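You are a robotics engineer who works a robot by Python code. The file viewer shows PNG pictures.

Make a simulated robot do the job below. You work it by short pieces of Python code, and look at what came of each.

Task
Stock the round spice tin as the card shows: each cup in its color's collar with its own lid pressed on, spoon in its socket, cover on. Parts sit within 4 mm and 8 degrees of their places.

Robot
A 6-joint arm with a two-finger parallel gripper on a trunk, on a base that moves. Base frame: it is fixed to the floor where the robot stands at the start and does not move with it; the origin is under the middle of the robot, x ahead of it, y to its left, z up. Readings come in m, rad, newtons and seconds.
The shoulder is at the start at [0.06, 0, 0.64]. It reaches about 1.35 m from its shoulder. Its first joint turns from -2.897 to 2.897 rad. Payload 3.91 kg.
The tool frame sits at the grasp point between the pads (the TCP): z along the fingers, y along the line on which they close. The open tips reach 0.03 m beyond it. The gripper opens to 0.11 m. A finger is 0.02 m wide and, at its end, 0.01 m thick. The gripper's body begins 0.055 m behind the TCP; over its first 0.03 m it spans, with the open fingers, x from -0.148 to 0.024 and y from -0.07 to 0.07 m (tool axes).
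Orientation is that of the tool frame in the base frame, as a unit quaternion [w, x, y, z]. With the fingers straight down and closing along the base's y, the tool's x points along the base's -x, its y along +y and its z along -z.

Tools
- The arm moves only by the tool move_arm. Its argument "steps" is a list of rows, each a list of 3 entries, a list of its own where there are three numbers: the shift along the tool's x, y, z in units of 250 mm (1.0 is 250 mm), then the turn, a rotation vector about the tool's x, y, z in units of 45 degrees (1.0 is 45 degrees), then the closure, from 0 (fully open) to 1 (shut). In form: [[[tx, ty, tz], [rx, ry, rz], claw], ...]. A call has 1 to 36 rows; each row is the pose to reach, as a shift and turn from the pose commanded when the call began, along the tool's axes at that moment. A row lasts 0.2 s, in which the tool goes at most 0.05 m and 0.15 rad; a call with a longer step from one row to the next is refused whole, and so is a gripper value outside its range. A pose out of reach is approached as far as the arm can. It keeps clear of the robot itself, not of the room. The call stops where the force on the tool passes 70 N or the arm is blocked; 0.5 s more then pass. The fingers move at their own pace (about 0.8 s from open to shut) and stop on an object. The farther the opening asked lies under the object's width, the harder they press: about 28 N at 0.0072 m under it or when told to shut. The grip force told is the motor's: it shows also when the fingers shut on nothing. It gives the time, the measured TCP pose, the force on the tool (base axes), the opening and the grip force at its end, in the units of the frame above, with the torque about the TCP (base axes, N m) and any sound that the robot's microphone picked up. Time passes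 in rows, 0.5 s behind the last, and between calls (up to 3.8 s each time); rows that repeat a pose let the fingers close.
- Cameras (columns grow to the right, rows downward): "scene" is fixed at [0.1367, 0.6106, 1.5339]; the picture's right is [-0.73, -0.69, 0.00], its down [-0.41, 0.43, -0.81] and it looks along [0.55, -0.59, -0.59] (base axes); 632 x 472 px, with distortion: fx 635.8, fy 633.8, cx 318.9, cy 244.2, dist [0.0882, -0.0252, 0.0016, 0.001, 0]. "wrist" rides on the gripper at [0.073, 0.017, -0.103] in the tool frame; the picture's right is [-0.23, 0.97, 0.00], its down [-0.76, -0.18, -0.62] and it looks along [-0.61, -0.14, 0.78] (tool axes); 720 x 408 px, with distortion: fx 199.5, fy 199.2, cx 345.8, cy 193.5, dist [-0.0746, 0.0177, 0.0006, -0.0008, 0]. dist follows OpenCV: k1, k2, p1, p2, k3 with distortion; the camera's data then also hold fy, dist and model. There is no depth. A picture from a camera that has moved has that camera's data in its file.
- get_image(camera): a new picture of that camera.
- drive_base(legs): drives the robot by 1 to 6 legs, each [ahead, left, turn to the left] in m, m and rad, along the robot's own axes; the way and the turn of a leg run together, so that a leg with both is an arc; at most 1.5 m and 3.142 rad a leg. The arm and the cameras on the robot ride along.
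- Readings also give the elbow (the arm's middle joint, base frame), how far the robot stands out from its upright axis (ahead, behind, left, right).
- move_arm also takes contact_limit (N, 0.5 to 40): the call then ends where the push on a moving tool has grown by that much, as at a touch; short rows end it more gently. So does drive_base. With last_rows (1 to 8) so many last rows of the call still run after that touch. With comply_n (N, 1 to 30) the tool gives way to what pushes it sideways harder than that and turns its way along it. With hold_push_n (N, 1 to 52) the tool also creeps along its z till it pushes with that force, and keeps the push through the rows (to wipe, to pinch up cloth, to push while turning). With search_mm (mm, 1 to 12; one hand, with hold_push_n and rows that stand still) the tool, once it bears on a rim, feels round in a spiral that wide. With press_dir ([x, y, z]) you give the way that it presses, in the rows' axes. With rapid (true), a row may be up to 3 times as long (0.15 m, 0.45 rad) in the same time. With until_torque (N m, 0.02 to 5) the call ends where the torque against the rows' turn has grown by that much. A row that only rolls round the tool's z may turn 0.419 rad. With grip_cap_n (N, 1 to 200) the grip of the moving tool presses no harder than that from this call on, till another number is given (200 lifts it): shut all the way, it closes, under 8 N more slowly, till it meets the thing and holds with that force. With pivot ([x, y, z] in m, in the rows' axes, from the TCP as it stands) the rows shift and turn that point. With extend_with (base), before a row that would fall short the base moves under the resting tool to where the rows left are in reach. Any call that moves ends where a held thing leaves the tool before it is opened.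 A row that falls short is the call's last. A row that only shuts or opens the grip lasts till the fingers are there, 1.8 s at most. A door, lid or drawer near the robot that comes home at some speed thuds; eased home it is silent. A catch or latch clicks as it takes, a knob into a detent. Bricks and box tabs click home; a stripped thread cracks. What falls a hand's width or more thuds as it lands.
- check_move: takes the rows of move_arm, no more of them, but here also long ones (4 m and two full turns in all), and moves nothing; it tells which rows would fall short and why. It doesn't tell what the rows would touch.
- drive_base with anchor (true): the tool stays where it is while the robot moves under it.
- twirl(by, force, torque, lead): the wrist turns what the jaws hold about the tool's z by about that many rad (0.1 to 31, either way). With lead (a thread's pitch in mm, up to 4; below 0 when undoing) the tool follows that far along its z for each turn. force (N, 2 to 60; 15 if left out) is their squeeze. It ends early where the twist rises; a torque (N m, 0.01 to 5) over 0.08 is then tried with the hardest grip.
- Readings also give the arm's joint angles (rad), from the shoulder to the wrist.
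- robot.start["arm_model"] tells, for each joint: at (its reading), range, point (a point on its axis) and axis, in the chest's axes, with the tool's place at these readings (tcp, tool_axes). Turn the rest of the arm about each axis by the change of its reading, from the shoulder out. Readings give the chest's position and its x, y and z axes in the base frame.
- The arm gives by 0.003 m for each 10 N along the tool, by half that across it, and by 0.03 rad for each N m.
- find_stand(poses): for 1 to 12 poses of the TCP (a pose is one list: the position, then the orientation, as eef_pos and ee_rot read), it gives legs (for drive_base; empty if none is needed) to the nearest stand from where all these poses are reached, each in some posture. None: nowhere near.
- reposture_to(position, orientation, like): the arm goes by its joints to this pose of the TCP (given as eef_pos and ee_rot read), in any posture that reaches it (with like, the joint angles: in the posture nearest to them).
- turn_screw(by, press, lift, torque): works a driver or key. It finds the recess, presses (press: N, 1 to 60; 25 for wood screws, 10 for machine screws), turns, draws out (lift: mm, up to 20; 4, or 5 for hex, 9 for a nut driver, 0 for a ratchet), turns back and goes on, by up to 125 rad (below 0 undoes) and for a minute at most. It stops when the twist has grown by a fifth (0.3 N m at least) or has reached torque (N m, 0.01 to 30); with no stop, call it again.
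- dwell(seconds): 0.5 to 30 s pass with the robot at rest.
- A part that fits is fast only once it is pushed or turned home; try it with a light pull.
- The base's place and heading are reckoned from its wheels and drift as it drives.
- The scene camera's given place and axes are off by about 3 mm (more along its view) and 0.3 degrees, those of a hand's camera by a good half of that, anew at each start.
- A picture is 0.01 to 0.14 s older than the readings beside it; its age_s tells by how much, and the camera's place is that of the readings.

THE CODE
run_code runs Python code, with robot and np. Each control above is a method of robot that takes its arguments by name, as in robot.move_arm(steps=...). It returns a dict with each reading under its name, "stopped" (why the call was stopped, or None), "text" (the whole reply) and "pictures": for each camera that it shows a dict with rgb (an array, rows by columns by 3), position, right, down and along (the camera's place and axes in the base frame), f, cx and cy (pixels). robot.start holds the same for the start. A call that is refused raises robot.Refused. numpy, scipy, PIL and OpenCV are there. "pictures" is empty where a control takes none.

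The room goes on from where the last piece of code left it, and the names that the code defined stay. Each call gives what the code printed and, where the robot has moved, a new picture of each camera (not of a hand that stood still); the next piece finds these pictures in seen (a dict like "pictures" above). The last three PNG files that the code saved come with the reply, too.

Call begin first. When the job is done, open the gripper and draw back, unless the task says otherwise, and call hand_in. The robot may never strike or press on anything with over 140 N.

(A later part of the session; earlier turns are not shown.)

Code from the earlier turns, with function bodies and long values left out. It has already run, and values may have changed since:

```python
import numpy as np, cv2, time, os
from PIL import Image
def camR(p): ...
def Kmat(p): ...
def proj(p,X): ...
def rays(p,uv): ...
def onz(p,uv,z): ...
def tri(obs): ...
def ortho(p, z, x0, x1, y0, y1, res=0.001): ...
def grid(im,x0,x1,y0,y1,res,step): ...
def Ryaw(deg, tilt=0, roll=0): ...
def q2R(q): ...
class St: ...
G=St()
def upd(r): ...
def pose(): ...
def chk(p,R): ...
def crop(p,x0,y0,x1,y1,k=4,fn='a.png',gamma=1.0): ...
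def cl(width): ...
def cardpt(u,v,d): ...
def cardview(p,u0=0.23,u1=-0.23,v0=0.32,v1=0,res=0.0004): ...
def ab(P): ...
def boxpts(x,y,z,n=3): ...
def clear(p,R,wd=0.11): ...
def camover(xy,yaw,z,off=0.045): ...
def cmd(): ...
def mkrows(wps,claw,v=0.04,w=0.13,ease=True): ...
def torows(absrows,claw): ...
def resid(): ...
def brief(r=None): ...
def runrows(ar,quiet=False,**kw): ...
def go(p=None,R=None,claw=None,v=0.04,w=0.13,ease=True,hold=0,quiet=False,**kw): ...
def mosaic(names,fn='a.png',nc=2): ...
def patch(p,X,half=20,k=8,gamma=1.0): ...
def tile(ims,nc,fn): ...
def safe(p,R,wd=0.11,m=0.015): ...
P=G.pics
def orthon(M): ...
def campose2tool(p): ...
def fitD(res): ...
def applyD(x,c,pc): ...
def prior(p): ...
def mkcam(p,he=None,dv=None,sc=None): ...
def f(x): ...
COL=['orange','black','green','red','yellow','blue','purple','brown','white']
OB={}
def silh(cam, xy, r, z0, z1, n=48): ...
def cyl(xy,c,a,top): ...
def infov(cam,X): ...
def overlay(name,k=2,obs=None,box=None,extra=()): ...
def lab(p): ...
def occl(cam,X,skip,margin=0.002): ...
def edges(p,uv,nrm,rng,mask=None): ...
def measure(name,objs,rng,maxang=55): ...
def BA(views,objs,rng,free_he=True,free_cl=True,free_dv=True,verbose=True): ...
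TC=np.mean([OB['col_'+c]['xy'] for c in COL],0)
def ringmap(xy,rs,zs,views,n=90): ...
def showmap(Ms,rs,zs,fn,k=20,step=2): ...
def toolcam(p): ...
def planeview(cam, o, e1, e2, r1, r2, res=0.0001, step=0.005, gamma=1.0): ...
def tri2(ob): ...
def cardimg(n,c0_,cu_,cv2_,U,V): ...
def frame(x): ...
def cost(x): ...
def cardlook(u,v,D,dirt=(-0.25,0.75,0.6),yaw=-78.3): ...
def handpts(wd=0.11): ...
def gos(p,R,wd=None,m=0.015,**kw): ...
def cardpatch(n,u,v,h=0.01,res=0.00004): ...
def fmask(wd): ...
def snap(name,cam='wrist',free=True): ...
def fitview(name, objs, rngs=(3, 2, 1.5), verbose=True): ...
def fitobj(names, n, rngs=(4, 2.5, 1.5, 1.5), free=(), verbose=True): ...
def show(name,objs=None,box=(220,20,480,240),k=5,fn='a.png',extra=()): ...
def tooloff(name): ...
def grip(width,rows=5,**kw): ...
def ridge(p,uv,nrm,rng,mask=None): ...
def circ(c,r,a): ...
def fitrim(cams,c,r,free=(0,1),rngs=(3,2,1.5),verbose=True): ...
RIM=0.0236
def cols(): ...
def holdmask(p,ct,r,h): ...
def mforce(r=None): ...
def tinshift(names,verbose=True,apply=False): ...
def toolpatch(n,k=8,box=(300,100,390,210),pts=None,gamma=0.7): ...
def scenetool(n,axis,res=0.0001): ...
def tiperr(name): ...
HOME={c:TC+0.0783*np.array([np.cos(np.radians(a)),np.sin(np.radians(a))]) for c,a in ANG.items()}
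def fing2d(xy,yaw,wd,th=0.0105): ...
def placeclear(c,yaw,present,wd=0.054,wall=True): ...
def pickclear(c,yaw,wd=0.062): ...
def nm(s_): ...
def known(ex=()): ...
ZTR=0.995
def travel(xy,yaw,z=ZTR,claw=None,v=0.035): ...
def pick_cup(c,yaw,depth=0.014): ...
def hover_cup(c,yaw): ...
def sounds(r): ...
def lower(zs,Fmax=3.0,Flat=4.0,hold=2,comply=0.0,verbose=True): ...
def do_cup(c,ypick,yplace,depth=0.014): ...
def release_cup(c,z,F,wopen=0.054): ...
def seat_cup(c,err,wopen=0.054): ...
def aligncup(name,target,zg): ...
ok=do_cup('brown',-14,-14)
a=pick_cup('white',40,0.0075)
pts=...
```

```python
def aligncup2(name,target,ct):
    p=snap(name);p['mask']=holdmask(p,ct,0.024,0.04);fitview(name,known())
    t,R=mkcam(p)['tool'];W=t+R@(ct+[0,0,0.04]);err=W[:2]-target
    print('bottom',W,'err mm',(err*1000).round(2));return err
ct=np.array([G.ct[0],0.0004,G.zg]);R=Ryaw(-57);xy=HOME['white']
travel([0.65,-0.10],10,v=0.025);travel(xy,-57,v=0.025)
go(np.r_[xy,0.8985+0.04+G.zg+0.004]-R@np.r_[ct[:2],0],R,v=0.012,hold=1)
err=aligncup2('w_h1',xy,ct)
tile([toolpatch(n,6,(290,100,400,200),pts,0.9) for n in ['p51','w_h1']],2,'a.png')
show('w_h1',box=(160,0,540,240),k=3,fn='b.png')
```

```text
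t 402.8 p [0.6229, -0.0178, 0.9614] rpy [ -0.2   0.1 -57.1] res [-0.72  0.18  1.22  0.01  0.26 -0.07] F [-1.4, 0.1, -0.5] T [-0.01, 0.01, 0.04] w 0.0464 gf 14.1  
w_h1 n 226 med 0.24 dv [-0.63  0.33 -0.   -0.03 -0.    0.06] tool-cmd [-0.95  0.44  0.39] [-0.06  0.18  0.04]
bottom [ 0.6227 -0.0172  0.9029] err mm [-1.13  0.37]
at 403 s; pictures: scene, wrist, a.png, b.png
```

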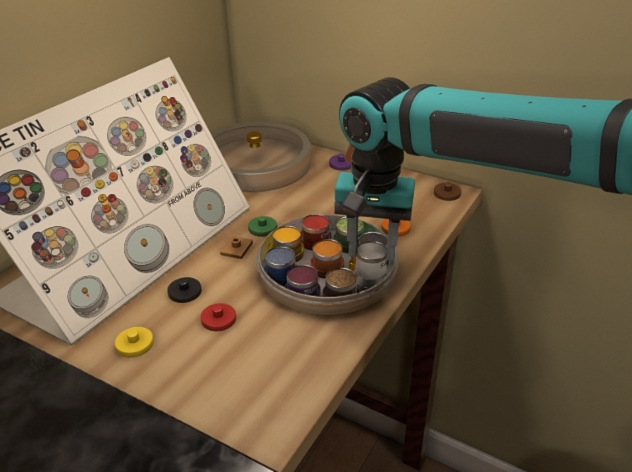

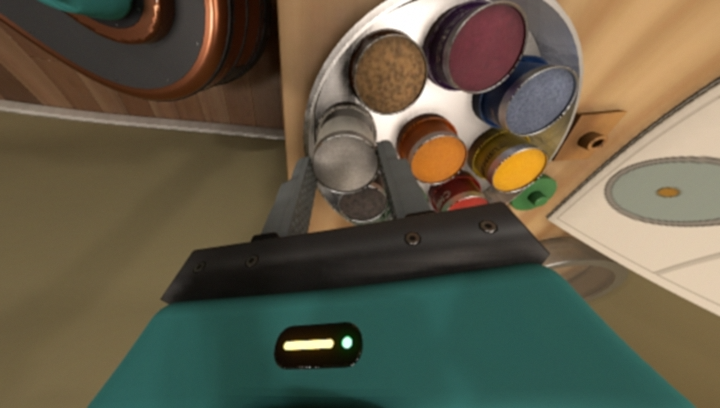

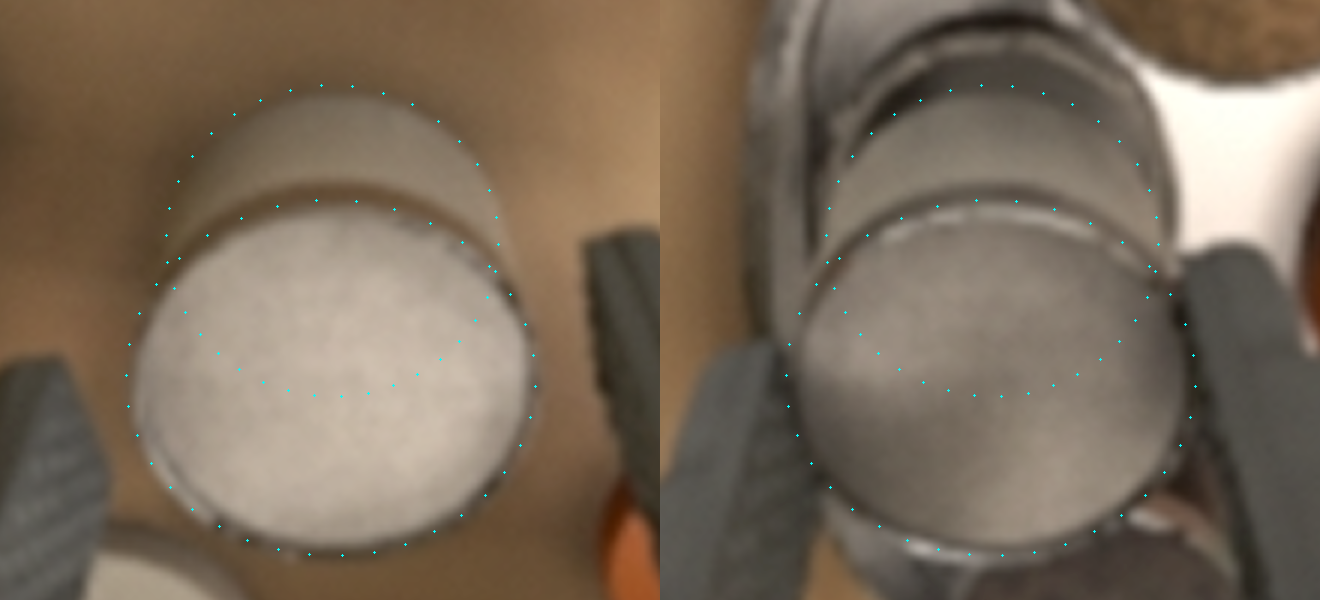

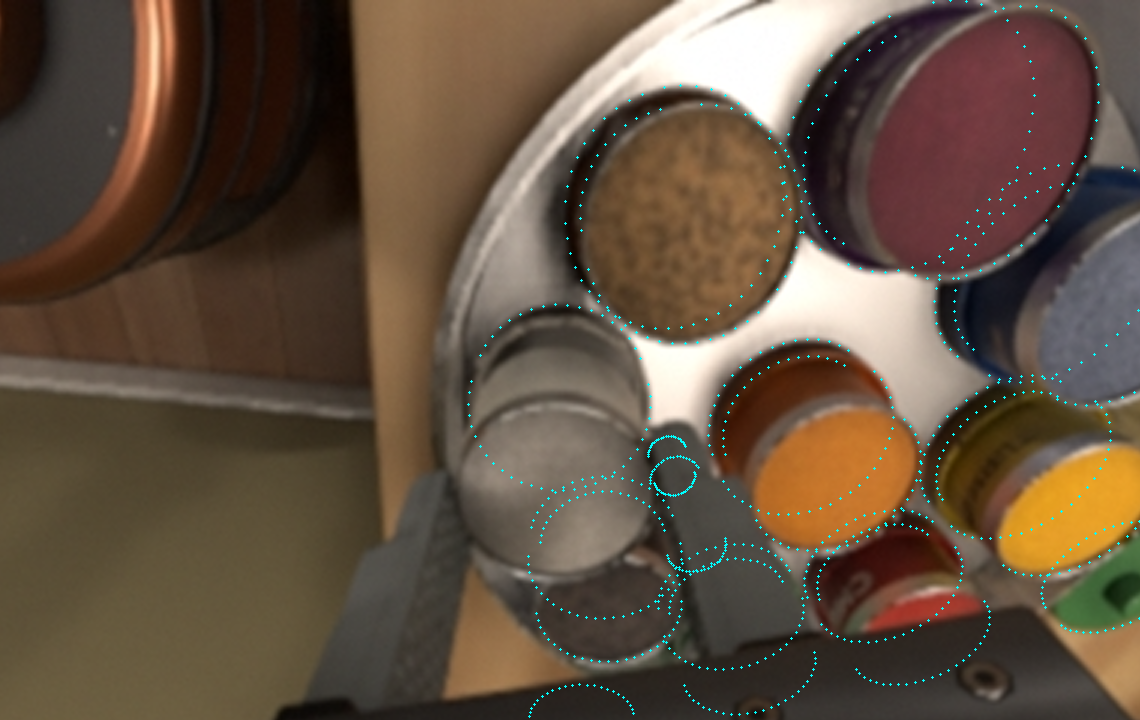

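```python
ct[0]-=0.0003
go(G.cmd[0]-np.r_[err*0.7,0.007],v=0.006,hold=1,quiet=True)
err=aligncup2('w_h2',xy,ct)
assert np.linalg.norm(err)<0.0012
ok=seat_cup('white',err)
if ok: show(G.a,box=(160,0,540,240),k=3);crop(P['sc%d'%G.n],245,205,410,325,8,'b.png')
```

```text
w_h2 n 203 med 0.23 dv [-0.28  0.35 -0.22 -0.03  0.01  0.06] tool-cmd [-0.    0.65  0.17] [-0.11  0.21  0.03]
bottom [ 0.6246 -0.0175  0.8957] err mm [0.74 0.02]
  z 0.9482 read 0.9491 F [ 0.35  0.24 -0.61] T [-0.01, 0.02, 0.0] w 0.0464 
  z 0.9462 read 0.9466 F [ 0.1   0.19 -0.74] T [-0.03, -0.01, 0.0] w 0.0464 
  z 0.9442 read 0.9458 F [-0.03  0.03 -0.97] T [0.0, -0.02, 0.01] w 0.0464 
  z 0.9417 read 0.9428 F [-1.53  1.7   1.31] T [0.0, 0.06, -0.02] w 0.0464 
  z 0.9392 read 0.9399 F [-1.84  0.16 -0.43] T [-0.03, 0.11, -0.01] w 0.0464 
  z 0.9372 read 0.9382 F [-1.68  1.03  0.01] T [0.03, 0.11, 0.0] w 0.0464 
  z 0.9357 read 0.9371 F [ 0.05  0.4  -1.18] T [-0.02, 0.0, 0.01] w 0.0464 
  z 0.9342 read 0.9367 F [-0.7  -1.12  1.88] T [-0.09, -0.02, -0.01] w 0.0464 
  z 0.9327 read 0.9366 F [ 0.66 -0.95  5.08] T [-0.02, -0.03, 0.06] w 0.0464 
  z 0.9312 read 0.9366 F [-0.64 -1.55  7.84] T [-0.03, -0.02, 0.0] w 0.0464 
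t 412.8 p [0.6241, -0.0163, 0.9353] rpy [ -0.2   0.1 -57. ] res [0.49 1.77 1.44 0.01 0.26 0.03] F [0.1, -0.1, 0.4] T [-0.01, -0.01, -0.03] w 0.054 gf 0.1  ['mean force: [-0.12, 0.08, 0.55]']
t 414.3 p [0.6252, -0.0174, 0.9515] rpy [ -0.2   0.1 -57. ] res [ 1.59  0.67 -0.36  0.01  0.26  0.03] F [0.1, -0.3, -0.3] T [-0.04, -0.02, 0.02] w 0.054 gf 0.1  ['mean force: [-0.24, 0.2, 0.29]']
c53 n 289 med 0.22 dv [-0.53  0.65 -0.03 -0.   -0.01  0.04] tool-cmd [-0.74  1.16  0.09] [-0.06  0.15  0.06]
white rim off mm [2.05 0.41]
tin shift ['sc54'] [ 0.1  -0.22 -0.15] 45
at 416 s; pictures: scene, wrist, a.png, b.png
```

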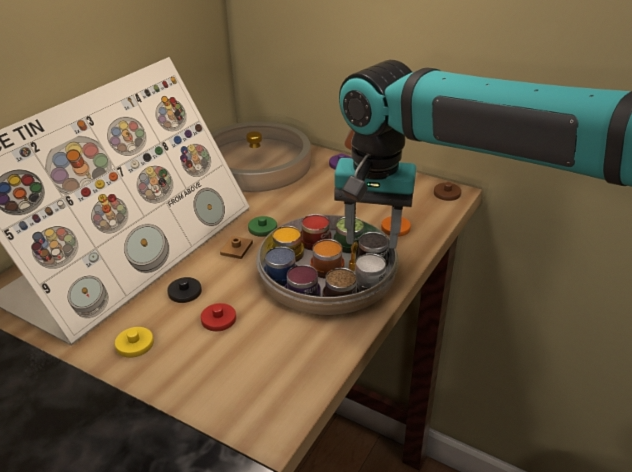

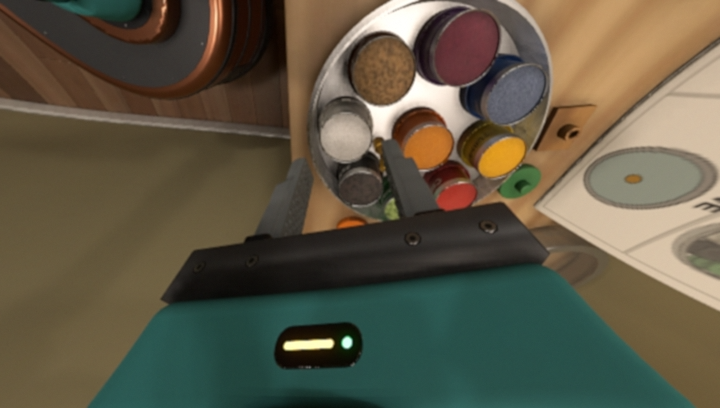

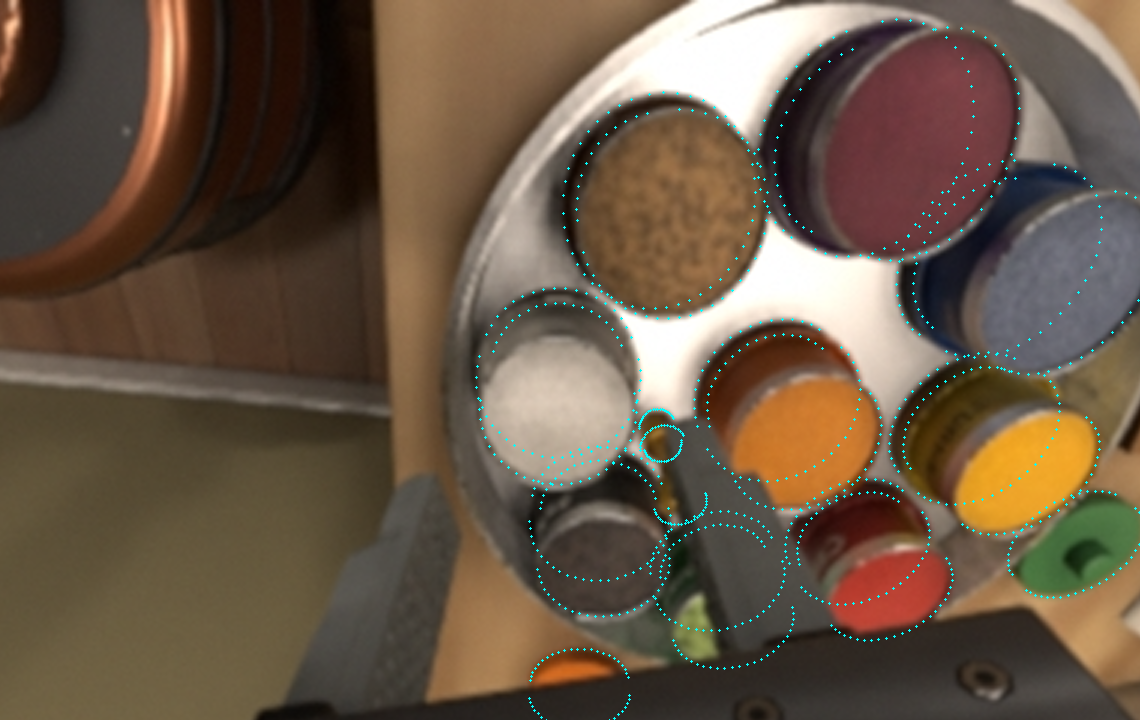

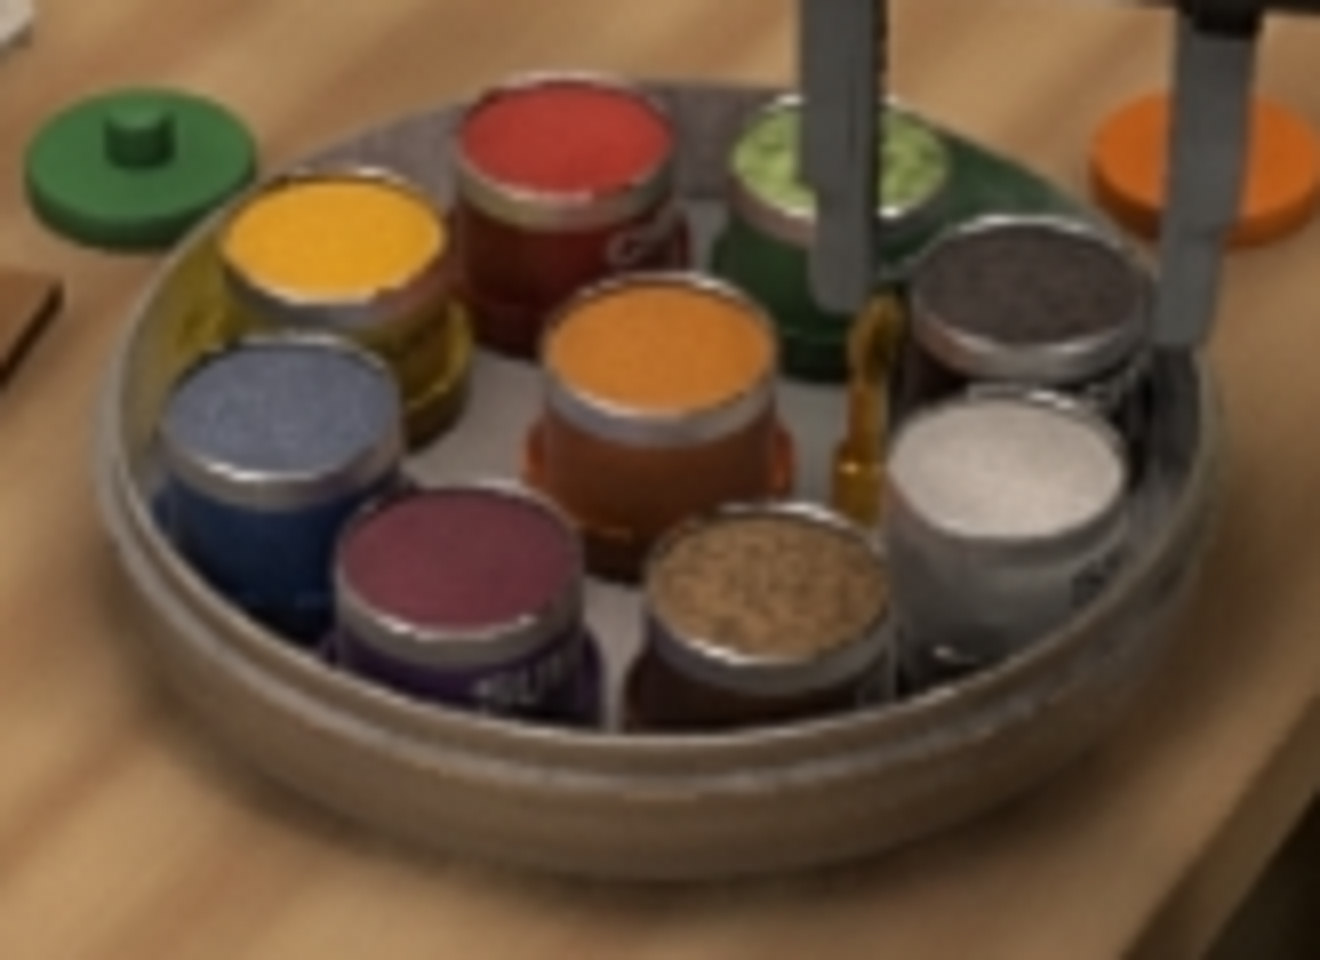

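```python
go(np.r_[G.cmd[0][:2],1.0],quiet=True)
TV=[]
for yaw in [-130,-60,10,80,150]:
    gos(*camover(TC,yaw,1.0,0.03),hold=1,quiet=True);a=nm('T');snap(a);TV.append(a);fitview(a,known())
mosaic(TV)
for c in COL:
    x=fitrim([mkcam(P[v]) for v in TV],np.r_[HOME[c],0.9185],RIM,(0,1,2,3),verbose=False)
    n='cup_'+c;xy=fitobj(TV,n,(2,1.5),verbose=False)
    print(c,'rim',((x[:2]-HOME[c])*1000).round(2),x[2:],'sil',((xy-HOME[c])*1000).round(2))
OB['knob']=dict(xy=OB['lid_red']['xy'].copy(),cls='sock',c=np.array([0.007,0.882,0.893]))
ims=[]
for n in ['L0','L3','L4','tin0','S0','c48']:
    cam=mkcam(P[n]);o=np.r_[OB['lid_red']['xy'],0.874];d=o-cam['position'];d[2]=0;d/=np.linalg.norm(d)
    ims.append(planeview(cam,o,[d[1],-d[0],0],[0,0,-1],(-0.03,0.03),(-0.04,0.02),0.00013,gamma=0.8))
del OB['knob']
tile(ims,3,'b.png')
```

```text
T55 n 479 med 0.18 dv [ 0.27  0.53  0.35  0.04  0.02 -0.  ] tool-cmd [0.41 0.62 0.32] [ 0.12  0.02 -0.08]
T56 n 420 med 0.22 dv [-0.54  0.11  0.69  0.    0.   -0.04] tool-cmd [-0.45 -0.34  0.81] [ 0.01  0.25 -0.22]
T57 n 626 med 0.16 dv [-0.1  -0.43  0.21  0.06 -0.02 -0.06] tool-cmd [ 0.17 -0.76 -0.06] [ 0.14 -0.09  0.06]
T58 n 391 med 0.18 dv [ 0.51 -0.01  0.45  0.01 -0.04 -0.01] tool-cmd [0.64 0.25 0.27] [-0.06 -0.17  0.03]
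T59 n 457 med 0.18 dv [ 0.74 -0.15 -0.2   0.02 -0.02 -0.04] tool-cmd [ 1.33  0.09 -0.27] [0.06 0.05 0.07]
orange rim [-0.16 -0.07] [0.9218 0.0239] sil [0.27 0.22]
black rim [0.01 0.06] [0.9189 0.0235] sil [0.1 0.3]
green rim [-0.23  0.88] [0.9194 0.0234] sil [-0.41  1.41]
red rim [-0.83  0.32] [0.919  0.0236] sil [-1.21  0.68]
yellow rim [-0.76  0.86] [0.9215 0.0231] sil [-1.27  0.01]
blue rim [0.25 0.38] [0.9219 0.024 ] sil [-0.64 -1.11]
purple rim [-0.05  0.31] [0.9182 0.0237] sil [-0.22 -0.08]
brown rim [-0.23  0.63] [0.9195 0.0239] sil [ 0.77 -0.53]
white rim [ 0.59 -0.12] [0.919  0.0213] sil [ 1.04 -0.15]
at 433 s; pictures: scene, wrist, a.png, b.png
```

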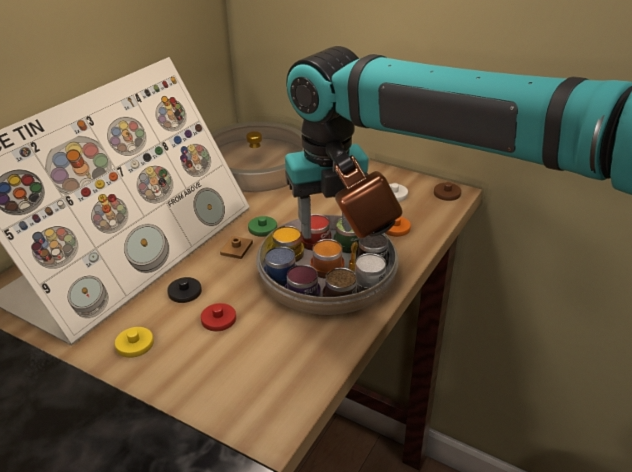

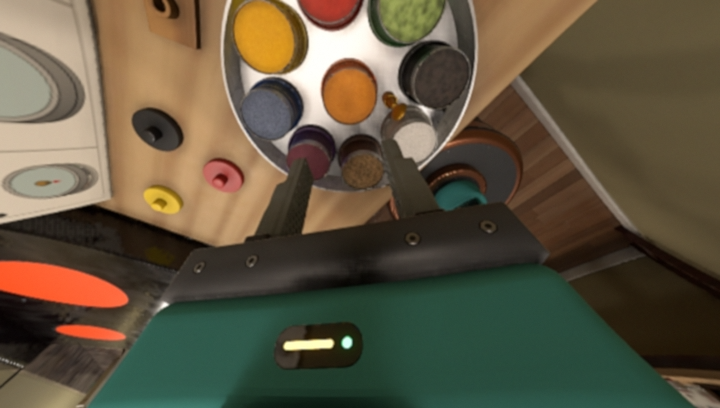

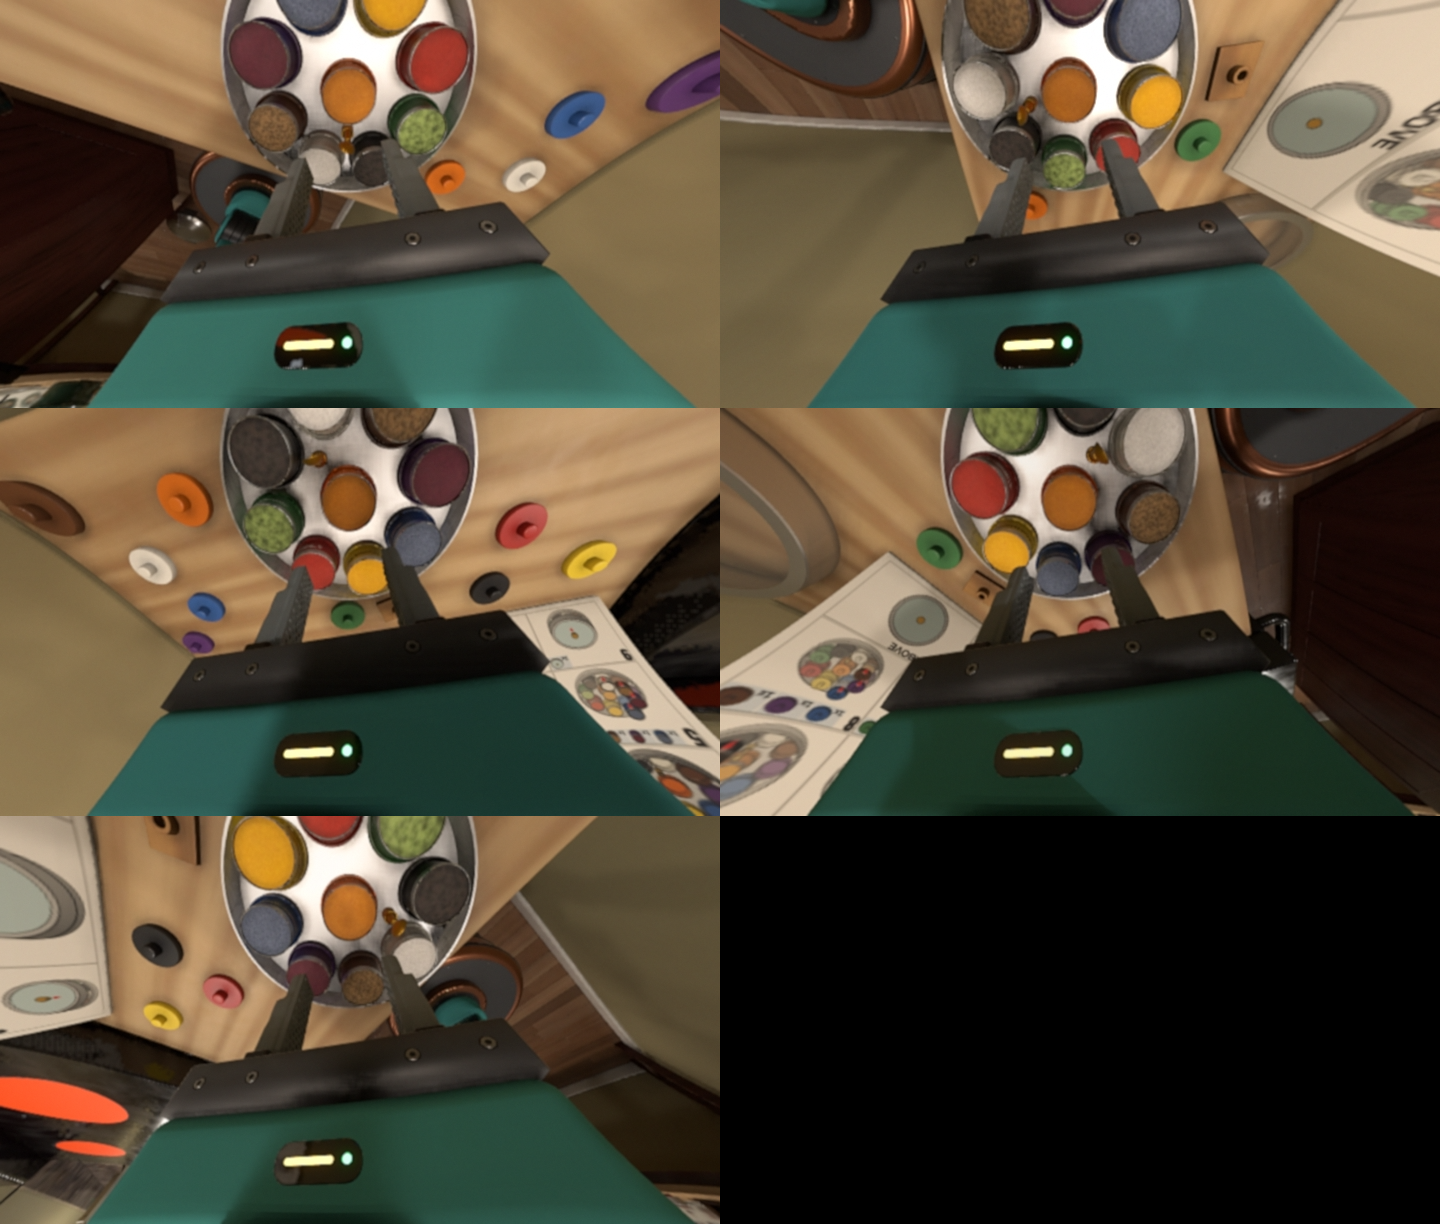

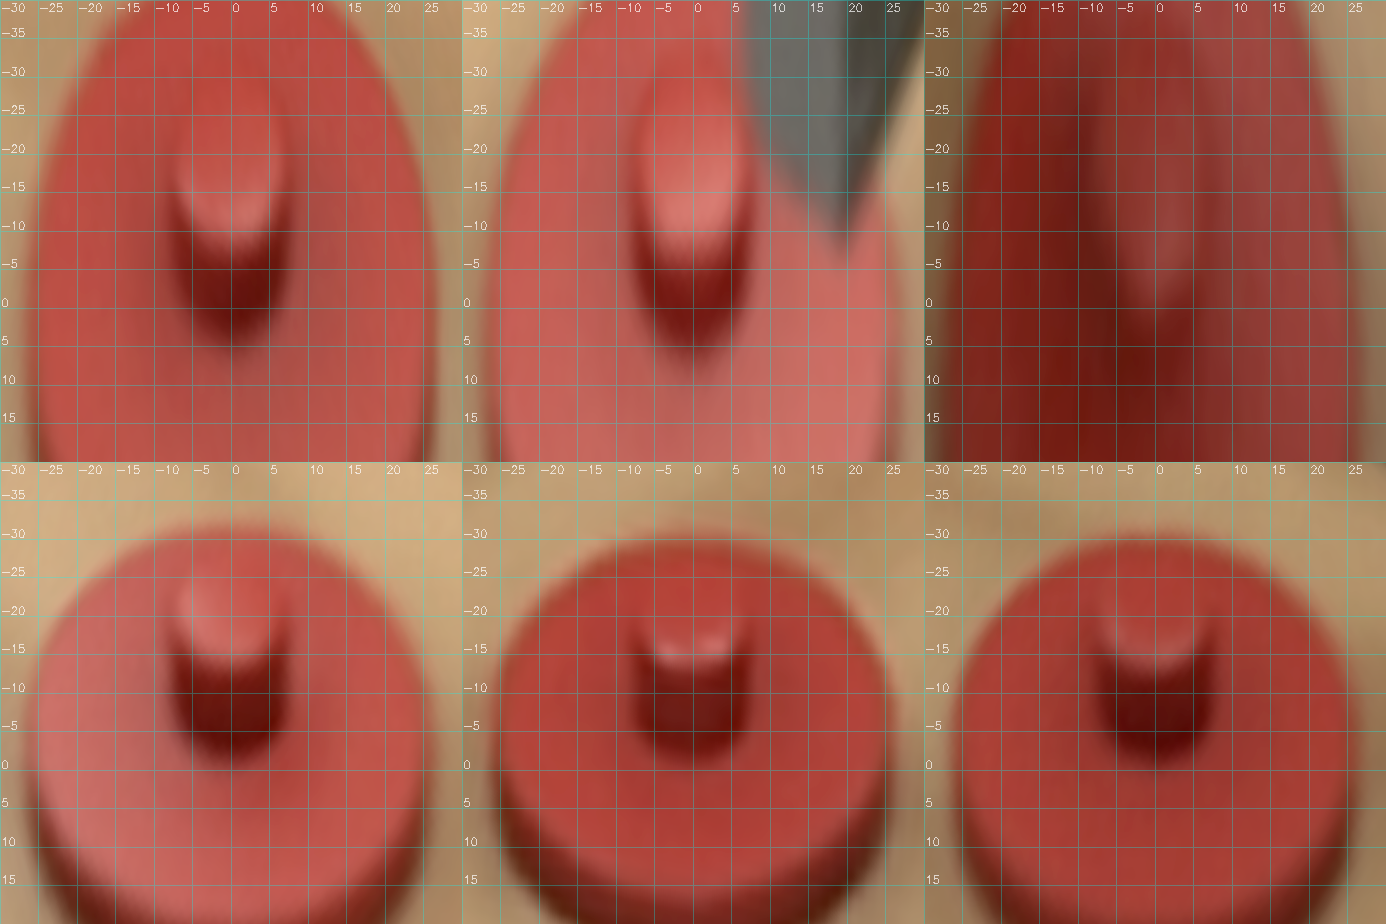

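```python
CUP={}
for c in COL:
    x=fitrim([mkcam(P[v]) for v in TV],np.r_[HOME[c],0.9188],RIM if c!='white' else 0.0213,(0,1),verbose=False)
    CUP[c]=HOME[c]+0.7*(x[:2]-HOME[c]);OB['cup_'+c]['xy']=CUP[c].copy();print(c,((CUP[c]-HOME[c])*1000).round(2))
LIDT=0.882;LH=0.009;LR=0.0262
def lid_inhand(name,ct,verbose=True):
    # ct: centre of lid top in tool frame (tool vertical)
    p=P[name];t,R=mkcam(p)['tool'];W=t+R@ct
    OB['held']=dict(xy=W[:2].copy(),cls='lid',c=np.array([LR,W[2]-LH,W[2]]))
    xy=fitobj(name,'held',(2.5,1.5,1.5),verbose=False);m=measure(name,['held'],1.5,70)
    G.lidim=overlay(name,6,['held'],(280,90,410,210));del OB['held']
    c2=R.T@(np.r_[xy,W[2]]-t)
    if verbose: print('lid in hand',(c2*1000).round(2),'n',len(m[0][1]) if m else 0)
    return c2
def pick_lid(c,yaw):
    n='lid_'+c;xy=OB[n]['xy'];zg=LIDT+0.001+0.0255;R=Ryaw(yaw)
    travel(xy,yaw,claw=cl(0.03))
    gos(np.r_[xy,0.93],R,v=0.02,hold=1,quiet=True)
    a=nm('p');snap(a);fitview(a,known());off=tooloff(a);assert np.linalg.norm(off)<0.003
    tgt=np.r_[xy,zg]-off*[0.7,0.7,0.5]-R@np.array([0,0.0004,0])
    r=gos(tgt,R,v=0.008,hold=2,quiet=True);print('F',mforce());assert abs(mforce()).max()<3.5
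    a=nm('p');snap(a);fitview(a,known());t,Rr=mkcam(P[a])['tool'];ct=Rr.T@(np.r_[xy,LIDT]-t);print('lid in tool',(ct*1000).round(2))
    c1=lid_inhand(a,ct);assert np.hypot(c1[0],c1[1]-0.0004)<0.002
    grip(0.019,2,quiet=True);r=grip(0.0075,4);assert 0.012<r['grip_width']<0.016
    G.zpick=G.cmd[0][2];del OB[n]
    go(G.cmd[0]+[0,0,0.03],v=0.01,hold=1,quiet=True)
    a=nm('h');snap(a);c2=lid_inhand(a,c1);G.ct=c2
    go(np.r_[G.cmd[0][:2],ZTR],v=0.02,quiet=True)
def alignlid(c):
    a=nm('h');p=snap(a);p['mask']=holdmask(p,G.ct,LR,LH);fitview(a,known())
    t,R=mkcam(p)['tool'];W=t+R@G.ct;err=W[:2]-CUP[c];print('lid top',W,'err mm',(err*1000).round(2));G.a=a;return err
def hover_lid(c,yaw):
    xy=CUP[c];R=Ryaw(yaw);zh=0.9188+0.008+G.ct[2]
    travel(xy,yaw,v=0.03)
    go(np.r_[xy,zh+0.010]-R@np.r_[G.ct[:2],0],R,v=0.015,hold=1,quiet=True)
    err=alignlid(c);assert np.linalg.norm(err)<0.004
    go(G.cmd[0]-np.r_[err*0.6,0.006],v=0.006,hold=1,quiet=True)
    err=alignlid(c)
    return err
pick_lid('red',-10);Image.fromarray(G.lidim).save('b.png')
err=hover_lid('red',-14);show(G.a,box=(160,0,540,240),k=3)
```

```text
orange [-0.11  0.08]
black [-0.06 -0.01]
green [-0.1   0.39]
red [-0.57  0.22]
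yellow [0.57 0.91]
blue [0.04 0.66]
purple [-0.02  0.04]
brown [-0.15  0.28]
white [ 0.37 -0.07]
p60 n 96 med 0.12 dv [-0.24 -0.16 -0.18 -0.01  0.01 -0.02] tool-cmd [-0.43 -0.51 -0.25] [-0.13  0.2  -0.02]
F [-0.19 -0.01  0.11]
p61 n 75 med 0.13 dv [-0.06 -0.2  -0.12 -0.03  0.01  0.01] tool-cmd [-0.33  0.39  0.73] [-0.12  0.23  0.02]
lid in tool [-0.26 -0.25 27.36]
not seen held
Traceback (most recent call last):
  File "code55", line 41, in <module>
    pick_lid('red',-10);Image.fromarray(G.lidim).save('b.png')
    ~~~~~~~~^^^^^^^^^^^
  File "code55", line 24, in pick_lid
    c1=lid_inhand(a,ct);assert np.hypot(c1[0],c1[1]-0.0004)<0.002
  File "code55", line 13, in lid_inhand
    c2=R.T@(np.r_[xy,W[2]]-t)
            ~~~~~~~~~~~~~~^~
ValueError: operands could not be broadcast together with shapes (2,) (3,)
at 445 s; pictures: scene, wrist
```

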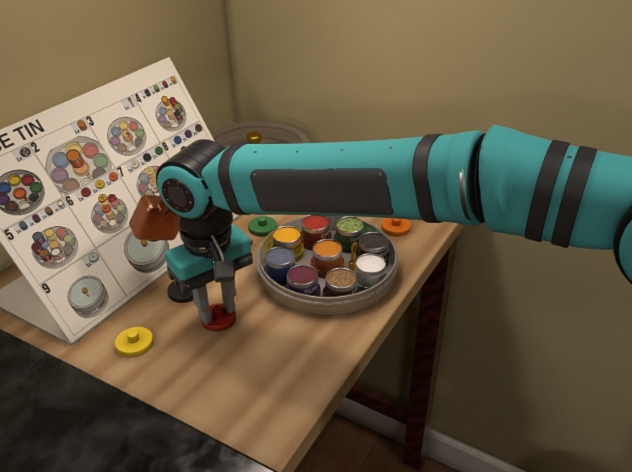

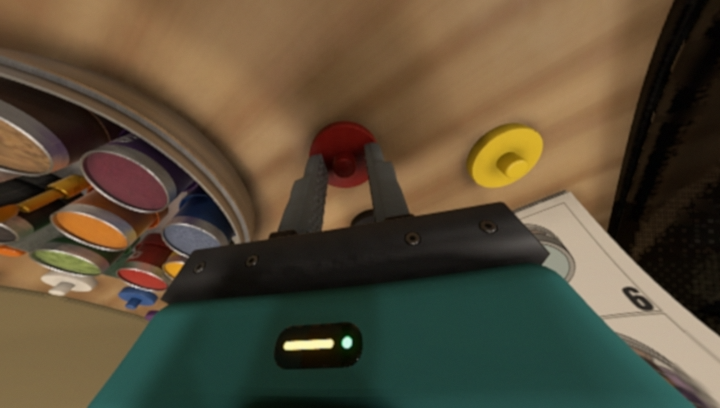

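```python
OB.pop('held',None)
def close_lid(c,a):
    n='lid_'+c;xy=OB[n]['xy'];t,Rr=mkcam(P[a])['tool'];ct=Rr.T@(np.r_[xy,LIDT]-t);print('lid in tool',(ct*1000).round(2));G.old=OB.pop(n)
    c1=lid_inhand(a,ct);assert np.hypot(c1[0],c1[1]-0.0004)<0.002
    grip(0.019,2,quiet=True);r=grip(0.0075,4);assert 0.012<r['grip_width']<0.016
    G.zpick=G.cmd[0][2]
    go(G.cmd[0]+[0,0,0.03],v=0.01,hold=1,quiet=True)
    a=nm('h');snap(a);c2=lid_inhand(a,c1);G.ct=c2
    go(np.r_[G.cmd[0][:2],ZTR],v=0.02,quiet=True)
def pick_lid(c,yaw):
    n='lid_'+c;xy=OB[n]['xy'];zg=LIDT+0.0005+0.0255;R=Ryaw(yaw)
    travel(xy,yaw,claw=cl(0.03))
    gos(np.r_[xy,0.93],R,v=0.02,hold=1,quiet=True)
    a=nm('p');snap(a);fitview(a,known());off=tooloff(a);assert np.linalg.norm(off)<0.003
    tgt=np.r_[xy,zg]-off*[0.7,0.7,0.5]-R@np.array([0,0.0004,0])
    r=gos(tgt,R,v=0.008,hold=2,quiet=True);print('F',mforce());assert abs(mforce()).max()<3.5
    a=nm('p');snap(a);fitview(a,known());close_lid(c,a)
close_lid('red','p61');Image.fromarray(G.lidim).save('b.png')
err=hover_lid('red',-14);show(G.a,box=(160,0,540,240),k=3)
```

```text
lid in tool [-0.26 -0.25 27.36]
lid in hand [-0.21 -0.19 27.36] n 27
t 446.8 p [0.7398, 0.1999, 0.9112] rpy [ -0.1  -0.1 -10. ] res [ 0.01  0.64  2.57 -0.12 -0.1   0.02] F [-0.8, -0.4, 1.6] T [-0.12, -0.01, 0.0] w 0.0145 gf 20.2  ['mean force: [-0.4, -0.19, 1.6]']
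lid in hand [-0.26  0.35 27.36] n 29
h63 n 353 med 0.19 dv [ 0.25 -0.76  0.39 -0.03 -0.04  0.08] tool-cmd [ 0.21 -1.3   0.57] [-0.09 -0.04  0.29]
lid top [ 0.7662 -0.0424  0.9374] err mm [ 0.23 -1.34]
h64 n 323 med 0.2 dv [-0.65 -0.02 -0.16 -0.   -0.01  0.06] tool-cmd [-0.3   0.05 -0.04] [-0.06 -0.03  0.29]
lid top [ 0.7655 -0.0403  0.9308] err mm [-0.43  0.83]
at 455 s; pictures: scene, wrist, b.png, a.png
```

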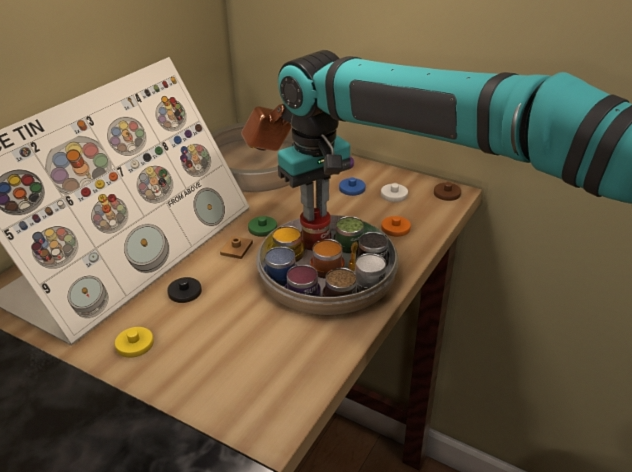

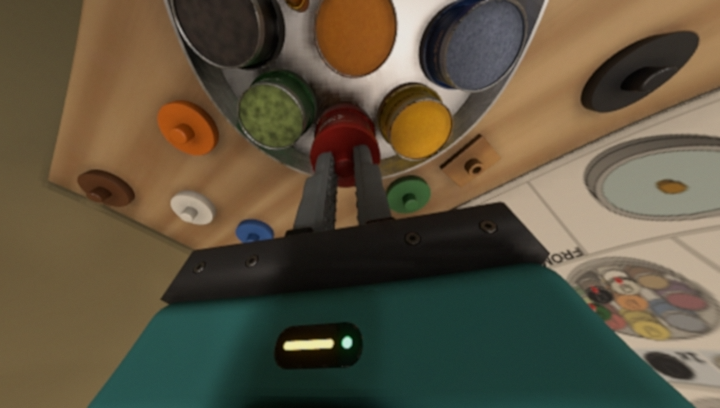

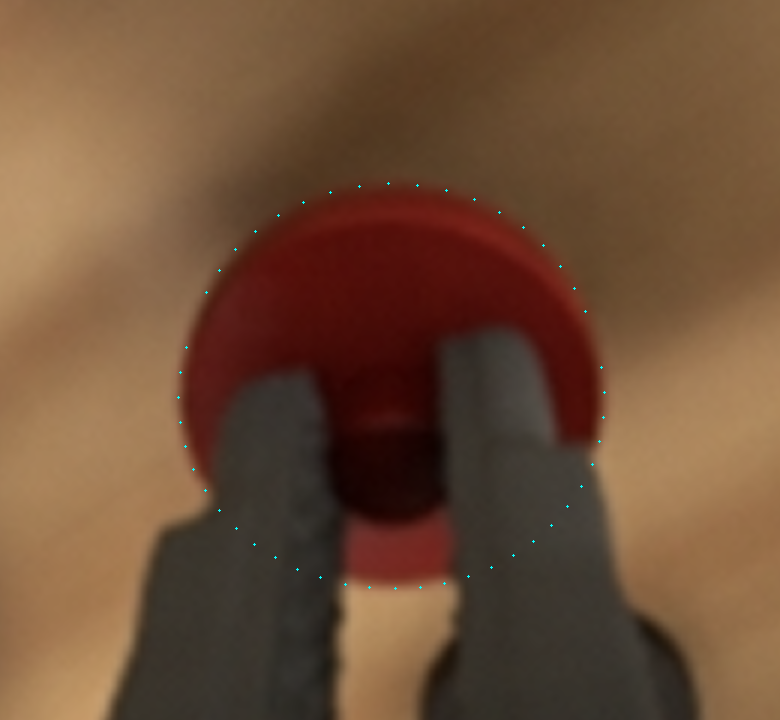

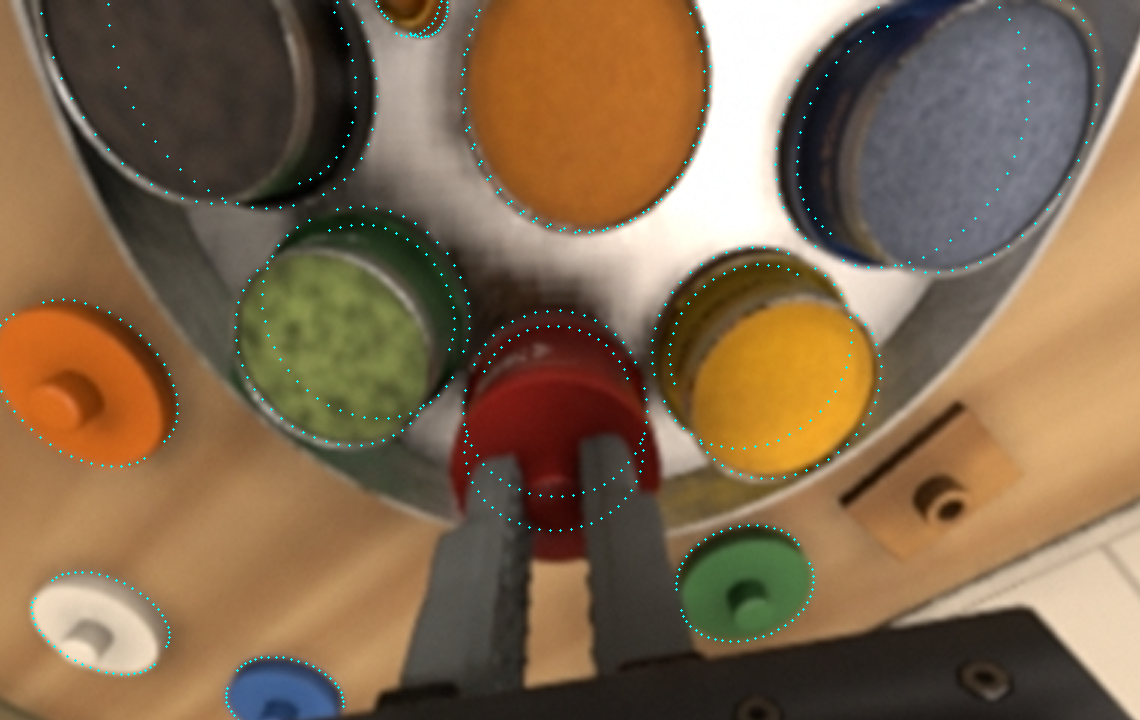

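```python
G.dxy=-err*0.5
zs=G.zpick+0.038;print(zs,G.cmd[0])
z,F=lower(zs+np.array([0.009,0.008,0.007,0.006,0.005,0.004,0.003,0.002,0.001,0,-0.001,-0.002,-0.003,-0.004]),7,6,comply=0.1)
a=nm('h');p=snap(a,free=False);p['mask']=holdmask(p,G.ct,LR,LH);fitview(a,known());t,R=mkcam(p)['tool'];print(t+R@G.ct)
b=nm('sc');snap(b,'scene');crop(P[b],270,190,370,270,10,'b.png')
```

```text
0.9466274647106626 [ 0.7655 -0.0406  0.9582]
  z 0.9556 read 0.9557 F [-0.29  0.56 -0.62] T [0.0, -0.04, -0.03] w 0.0145 
  z 0.9546 read 0.9551 F [ 0.12  0.36 -0.55] T [-0.03, 0.0, 0.0] w 0.0145 
  z 0.9536 read 0.9538 F [0.07 0.14 0.24] T [-0.02, -0.05, 0.0] w 0.0145 
  z 0.9526 read 0.9536 F [ 0.33 -1.02  1.8 ] T [-0.07, -0.05, 0.02] w 0.0145 
  z 0.9516 read 0.9531 F [ 1.09 -0.48  2.5 ] T [-0.06, -0.12, 0.03] w 0.0145 
  z 0.9506 read 0.9519 F [ 0.24  0.17 -0.1 ] T [0.0, 0.0, 0.03] w 0.0145 
  z 0.9496 read 0.9520 F [-0.35  0.2   0.14] T [0.02, -0.04, 0.01] w 0.0145 
  z 0.9486 read 0.9495 F [1.19 0.31 0.46] T [0.0, -0.04, 0.0] w 0.0145 
  z 0.9476 read 0.9481 F [-0.36 -0.14  0.35] T [0.05, 0.0, 0.01] w 0.0145 
  z 0.9466 read 0.9478 F [-0.53 -1.05  2.07] T [-0.02, 0.08, 0.03] w 0.0145 
  z 0.9456 read 0.9478 F [ 0.52 -0.14  3.41] T [0.04, 0.0, 0.04] w 0.0145 
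  z 0.9446 read 0.9477 F [-0.39 -1.2   5.24] T [-0.01, 0.05, 0.02] w 0.0145 
  z 0.9436 read 0.9476 F [ 1.03 -0.89  7.82] T [0.02, 0.0, 0.0] w 0.0145 
h65 n 283 med 0.17 dv [-1.2   0.43  0.13 -0.   -0.01  0.04] tool-cmd [-0.43 -0.58  4.23] [-0.12 -0.17  0.3 ]
[ 0.7658 -0.0414  0.9205]
at 464 s; pictures: scene, wrist, b.png
```

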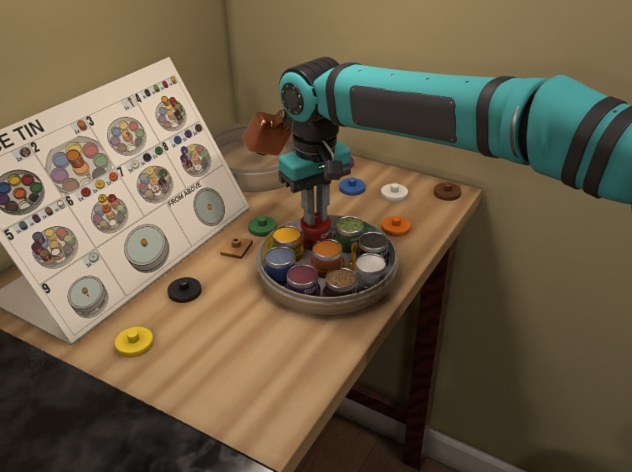

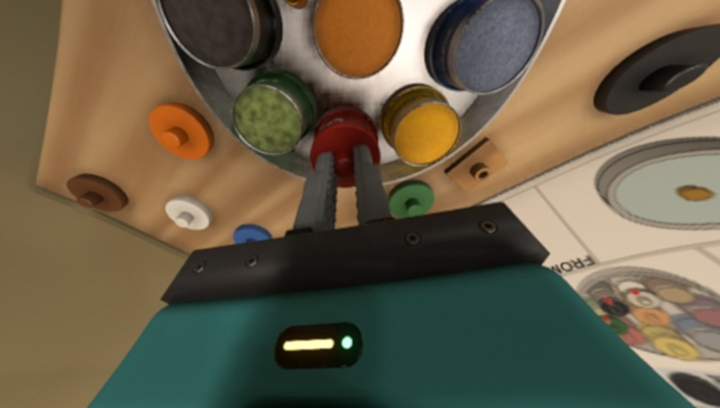

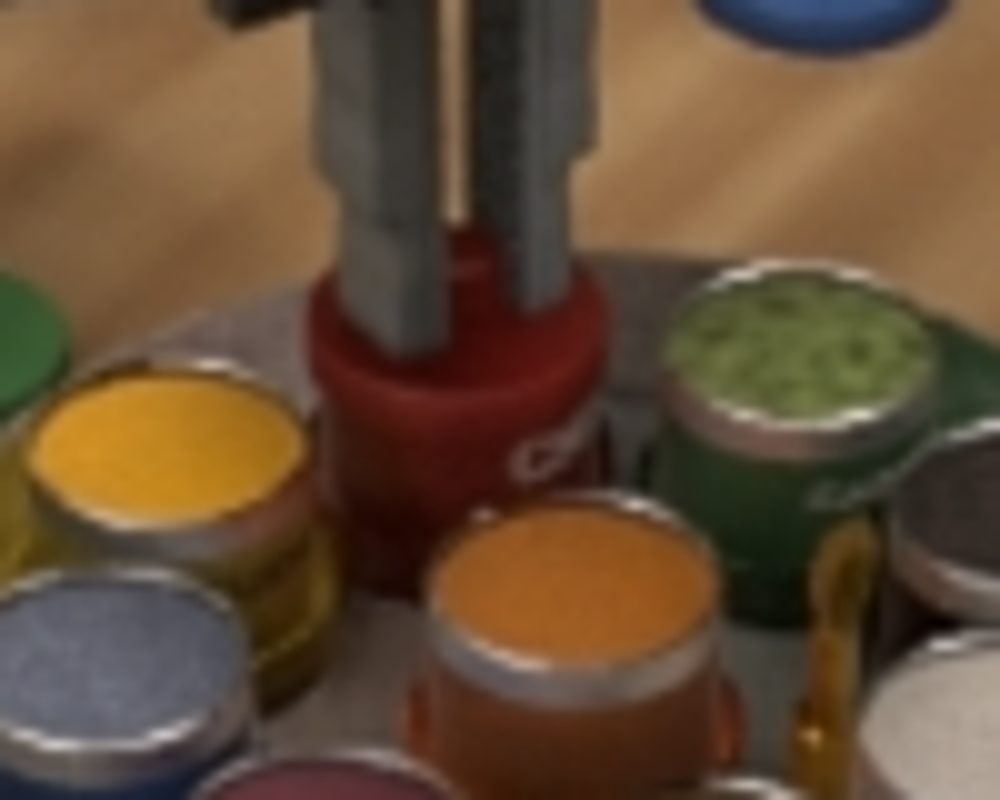

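```python
z,F=lower(G.cmd[0][2]-np.arange(1,9)*0.0012,27,6,comply=0.1)
a=nm('h');p=snap(a,free=False);p['mask']=holdmask(p,G.ct,LR,LH);fitview(a,known());t,R=mkcam(p)['tool'];print(t+R@G.ct)
print(G.last['text'])
```

```text
z 0.9424 read 0.9476 F [-0.18 -1.26  9.65] T [-0.02, 0.03, 0.02] w 0.0145 
  z 0.9412 read 0.9487 F [-0.76 -1.68 12.75] T [-0.05, 0.06, 0.02] w 0.0145 ['heard: snap']
  z 0.9400 read 0.9487 F [ 1.23 -0.6  17.11] T [-0.01, -0.01, 0.0] w 0.0145 
  z 0.9388 read 0.9487 F [ 1.76 -0.04 19.09] T [0.0, 0.0, 0.02] w 0.0145 
  z 0.9376 read 0.9486 F [ 0.18 -1.44 21.48] T [-0.05, 0.02, 0.02] w 0.0145 
  z 0.9364 read 0.9486 F [ 1.63 -0.64 24.67] T [0.02, 0.04, -0.02] w 0.0145 
  z 0.9352 read 0.9485 F [-0.14  1.64 26.74] T [0.03, 0.05, 0.01] w 0.0145 
  z 0.9340 read 0.9485 F [ 1.41  0.49 28.91] T [0.05, -0.02, 0.0] w 0.0145 
h67 n 282 med 0.19 dv [-0.44 -0.35 -0.48 -0.02 -0.01  0.03] tool-cmd [-1.06 -0.09 13.55] [-0.11 -0.43  0.28]
[ 0.7656 -0.0413  0.9202]
time_s: 470.0
eef_pos: [0.7655, -0.0405, 0.9485]
ee_rot: [0.004, 0.119, 0.993, 0.0]
force: [0.9, -0.6, 28.5]
mean force: [1.41, 0.49, 28.91]
wrist_torque: [0.05, -0.02, 0.0]
grip_width: 0.0145
grip_force: 20.2
joint angles: [0.059, 0.19, 0.0, 1.573, 0.0, 1.372, 0.18]
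elbow: [0.2178, -0.0088, 1.2138]
joints allow a turn about the tool's z of: [2.793, -3.142]
robot x, y, heading: [-0.0033, -0.0039, 0.0]
stands out: [0.925, 0.305, 0.305, 0.305]
chest position: [0.061, 0.0005, 0.6395]
chest axes: [[1.0, -0.0001, -0.0021], [0.0001, 1.0, 0.0], [0.0021, 0.0, 1.0]]
at 470 s; pictures: scene, wrist
```

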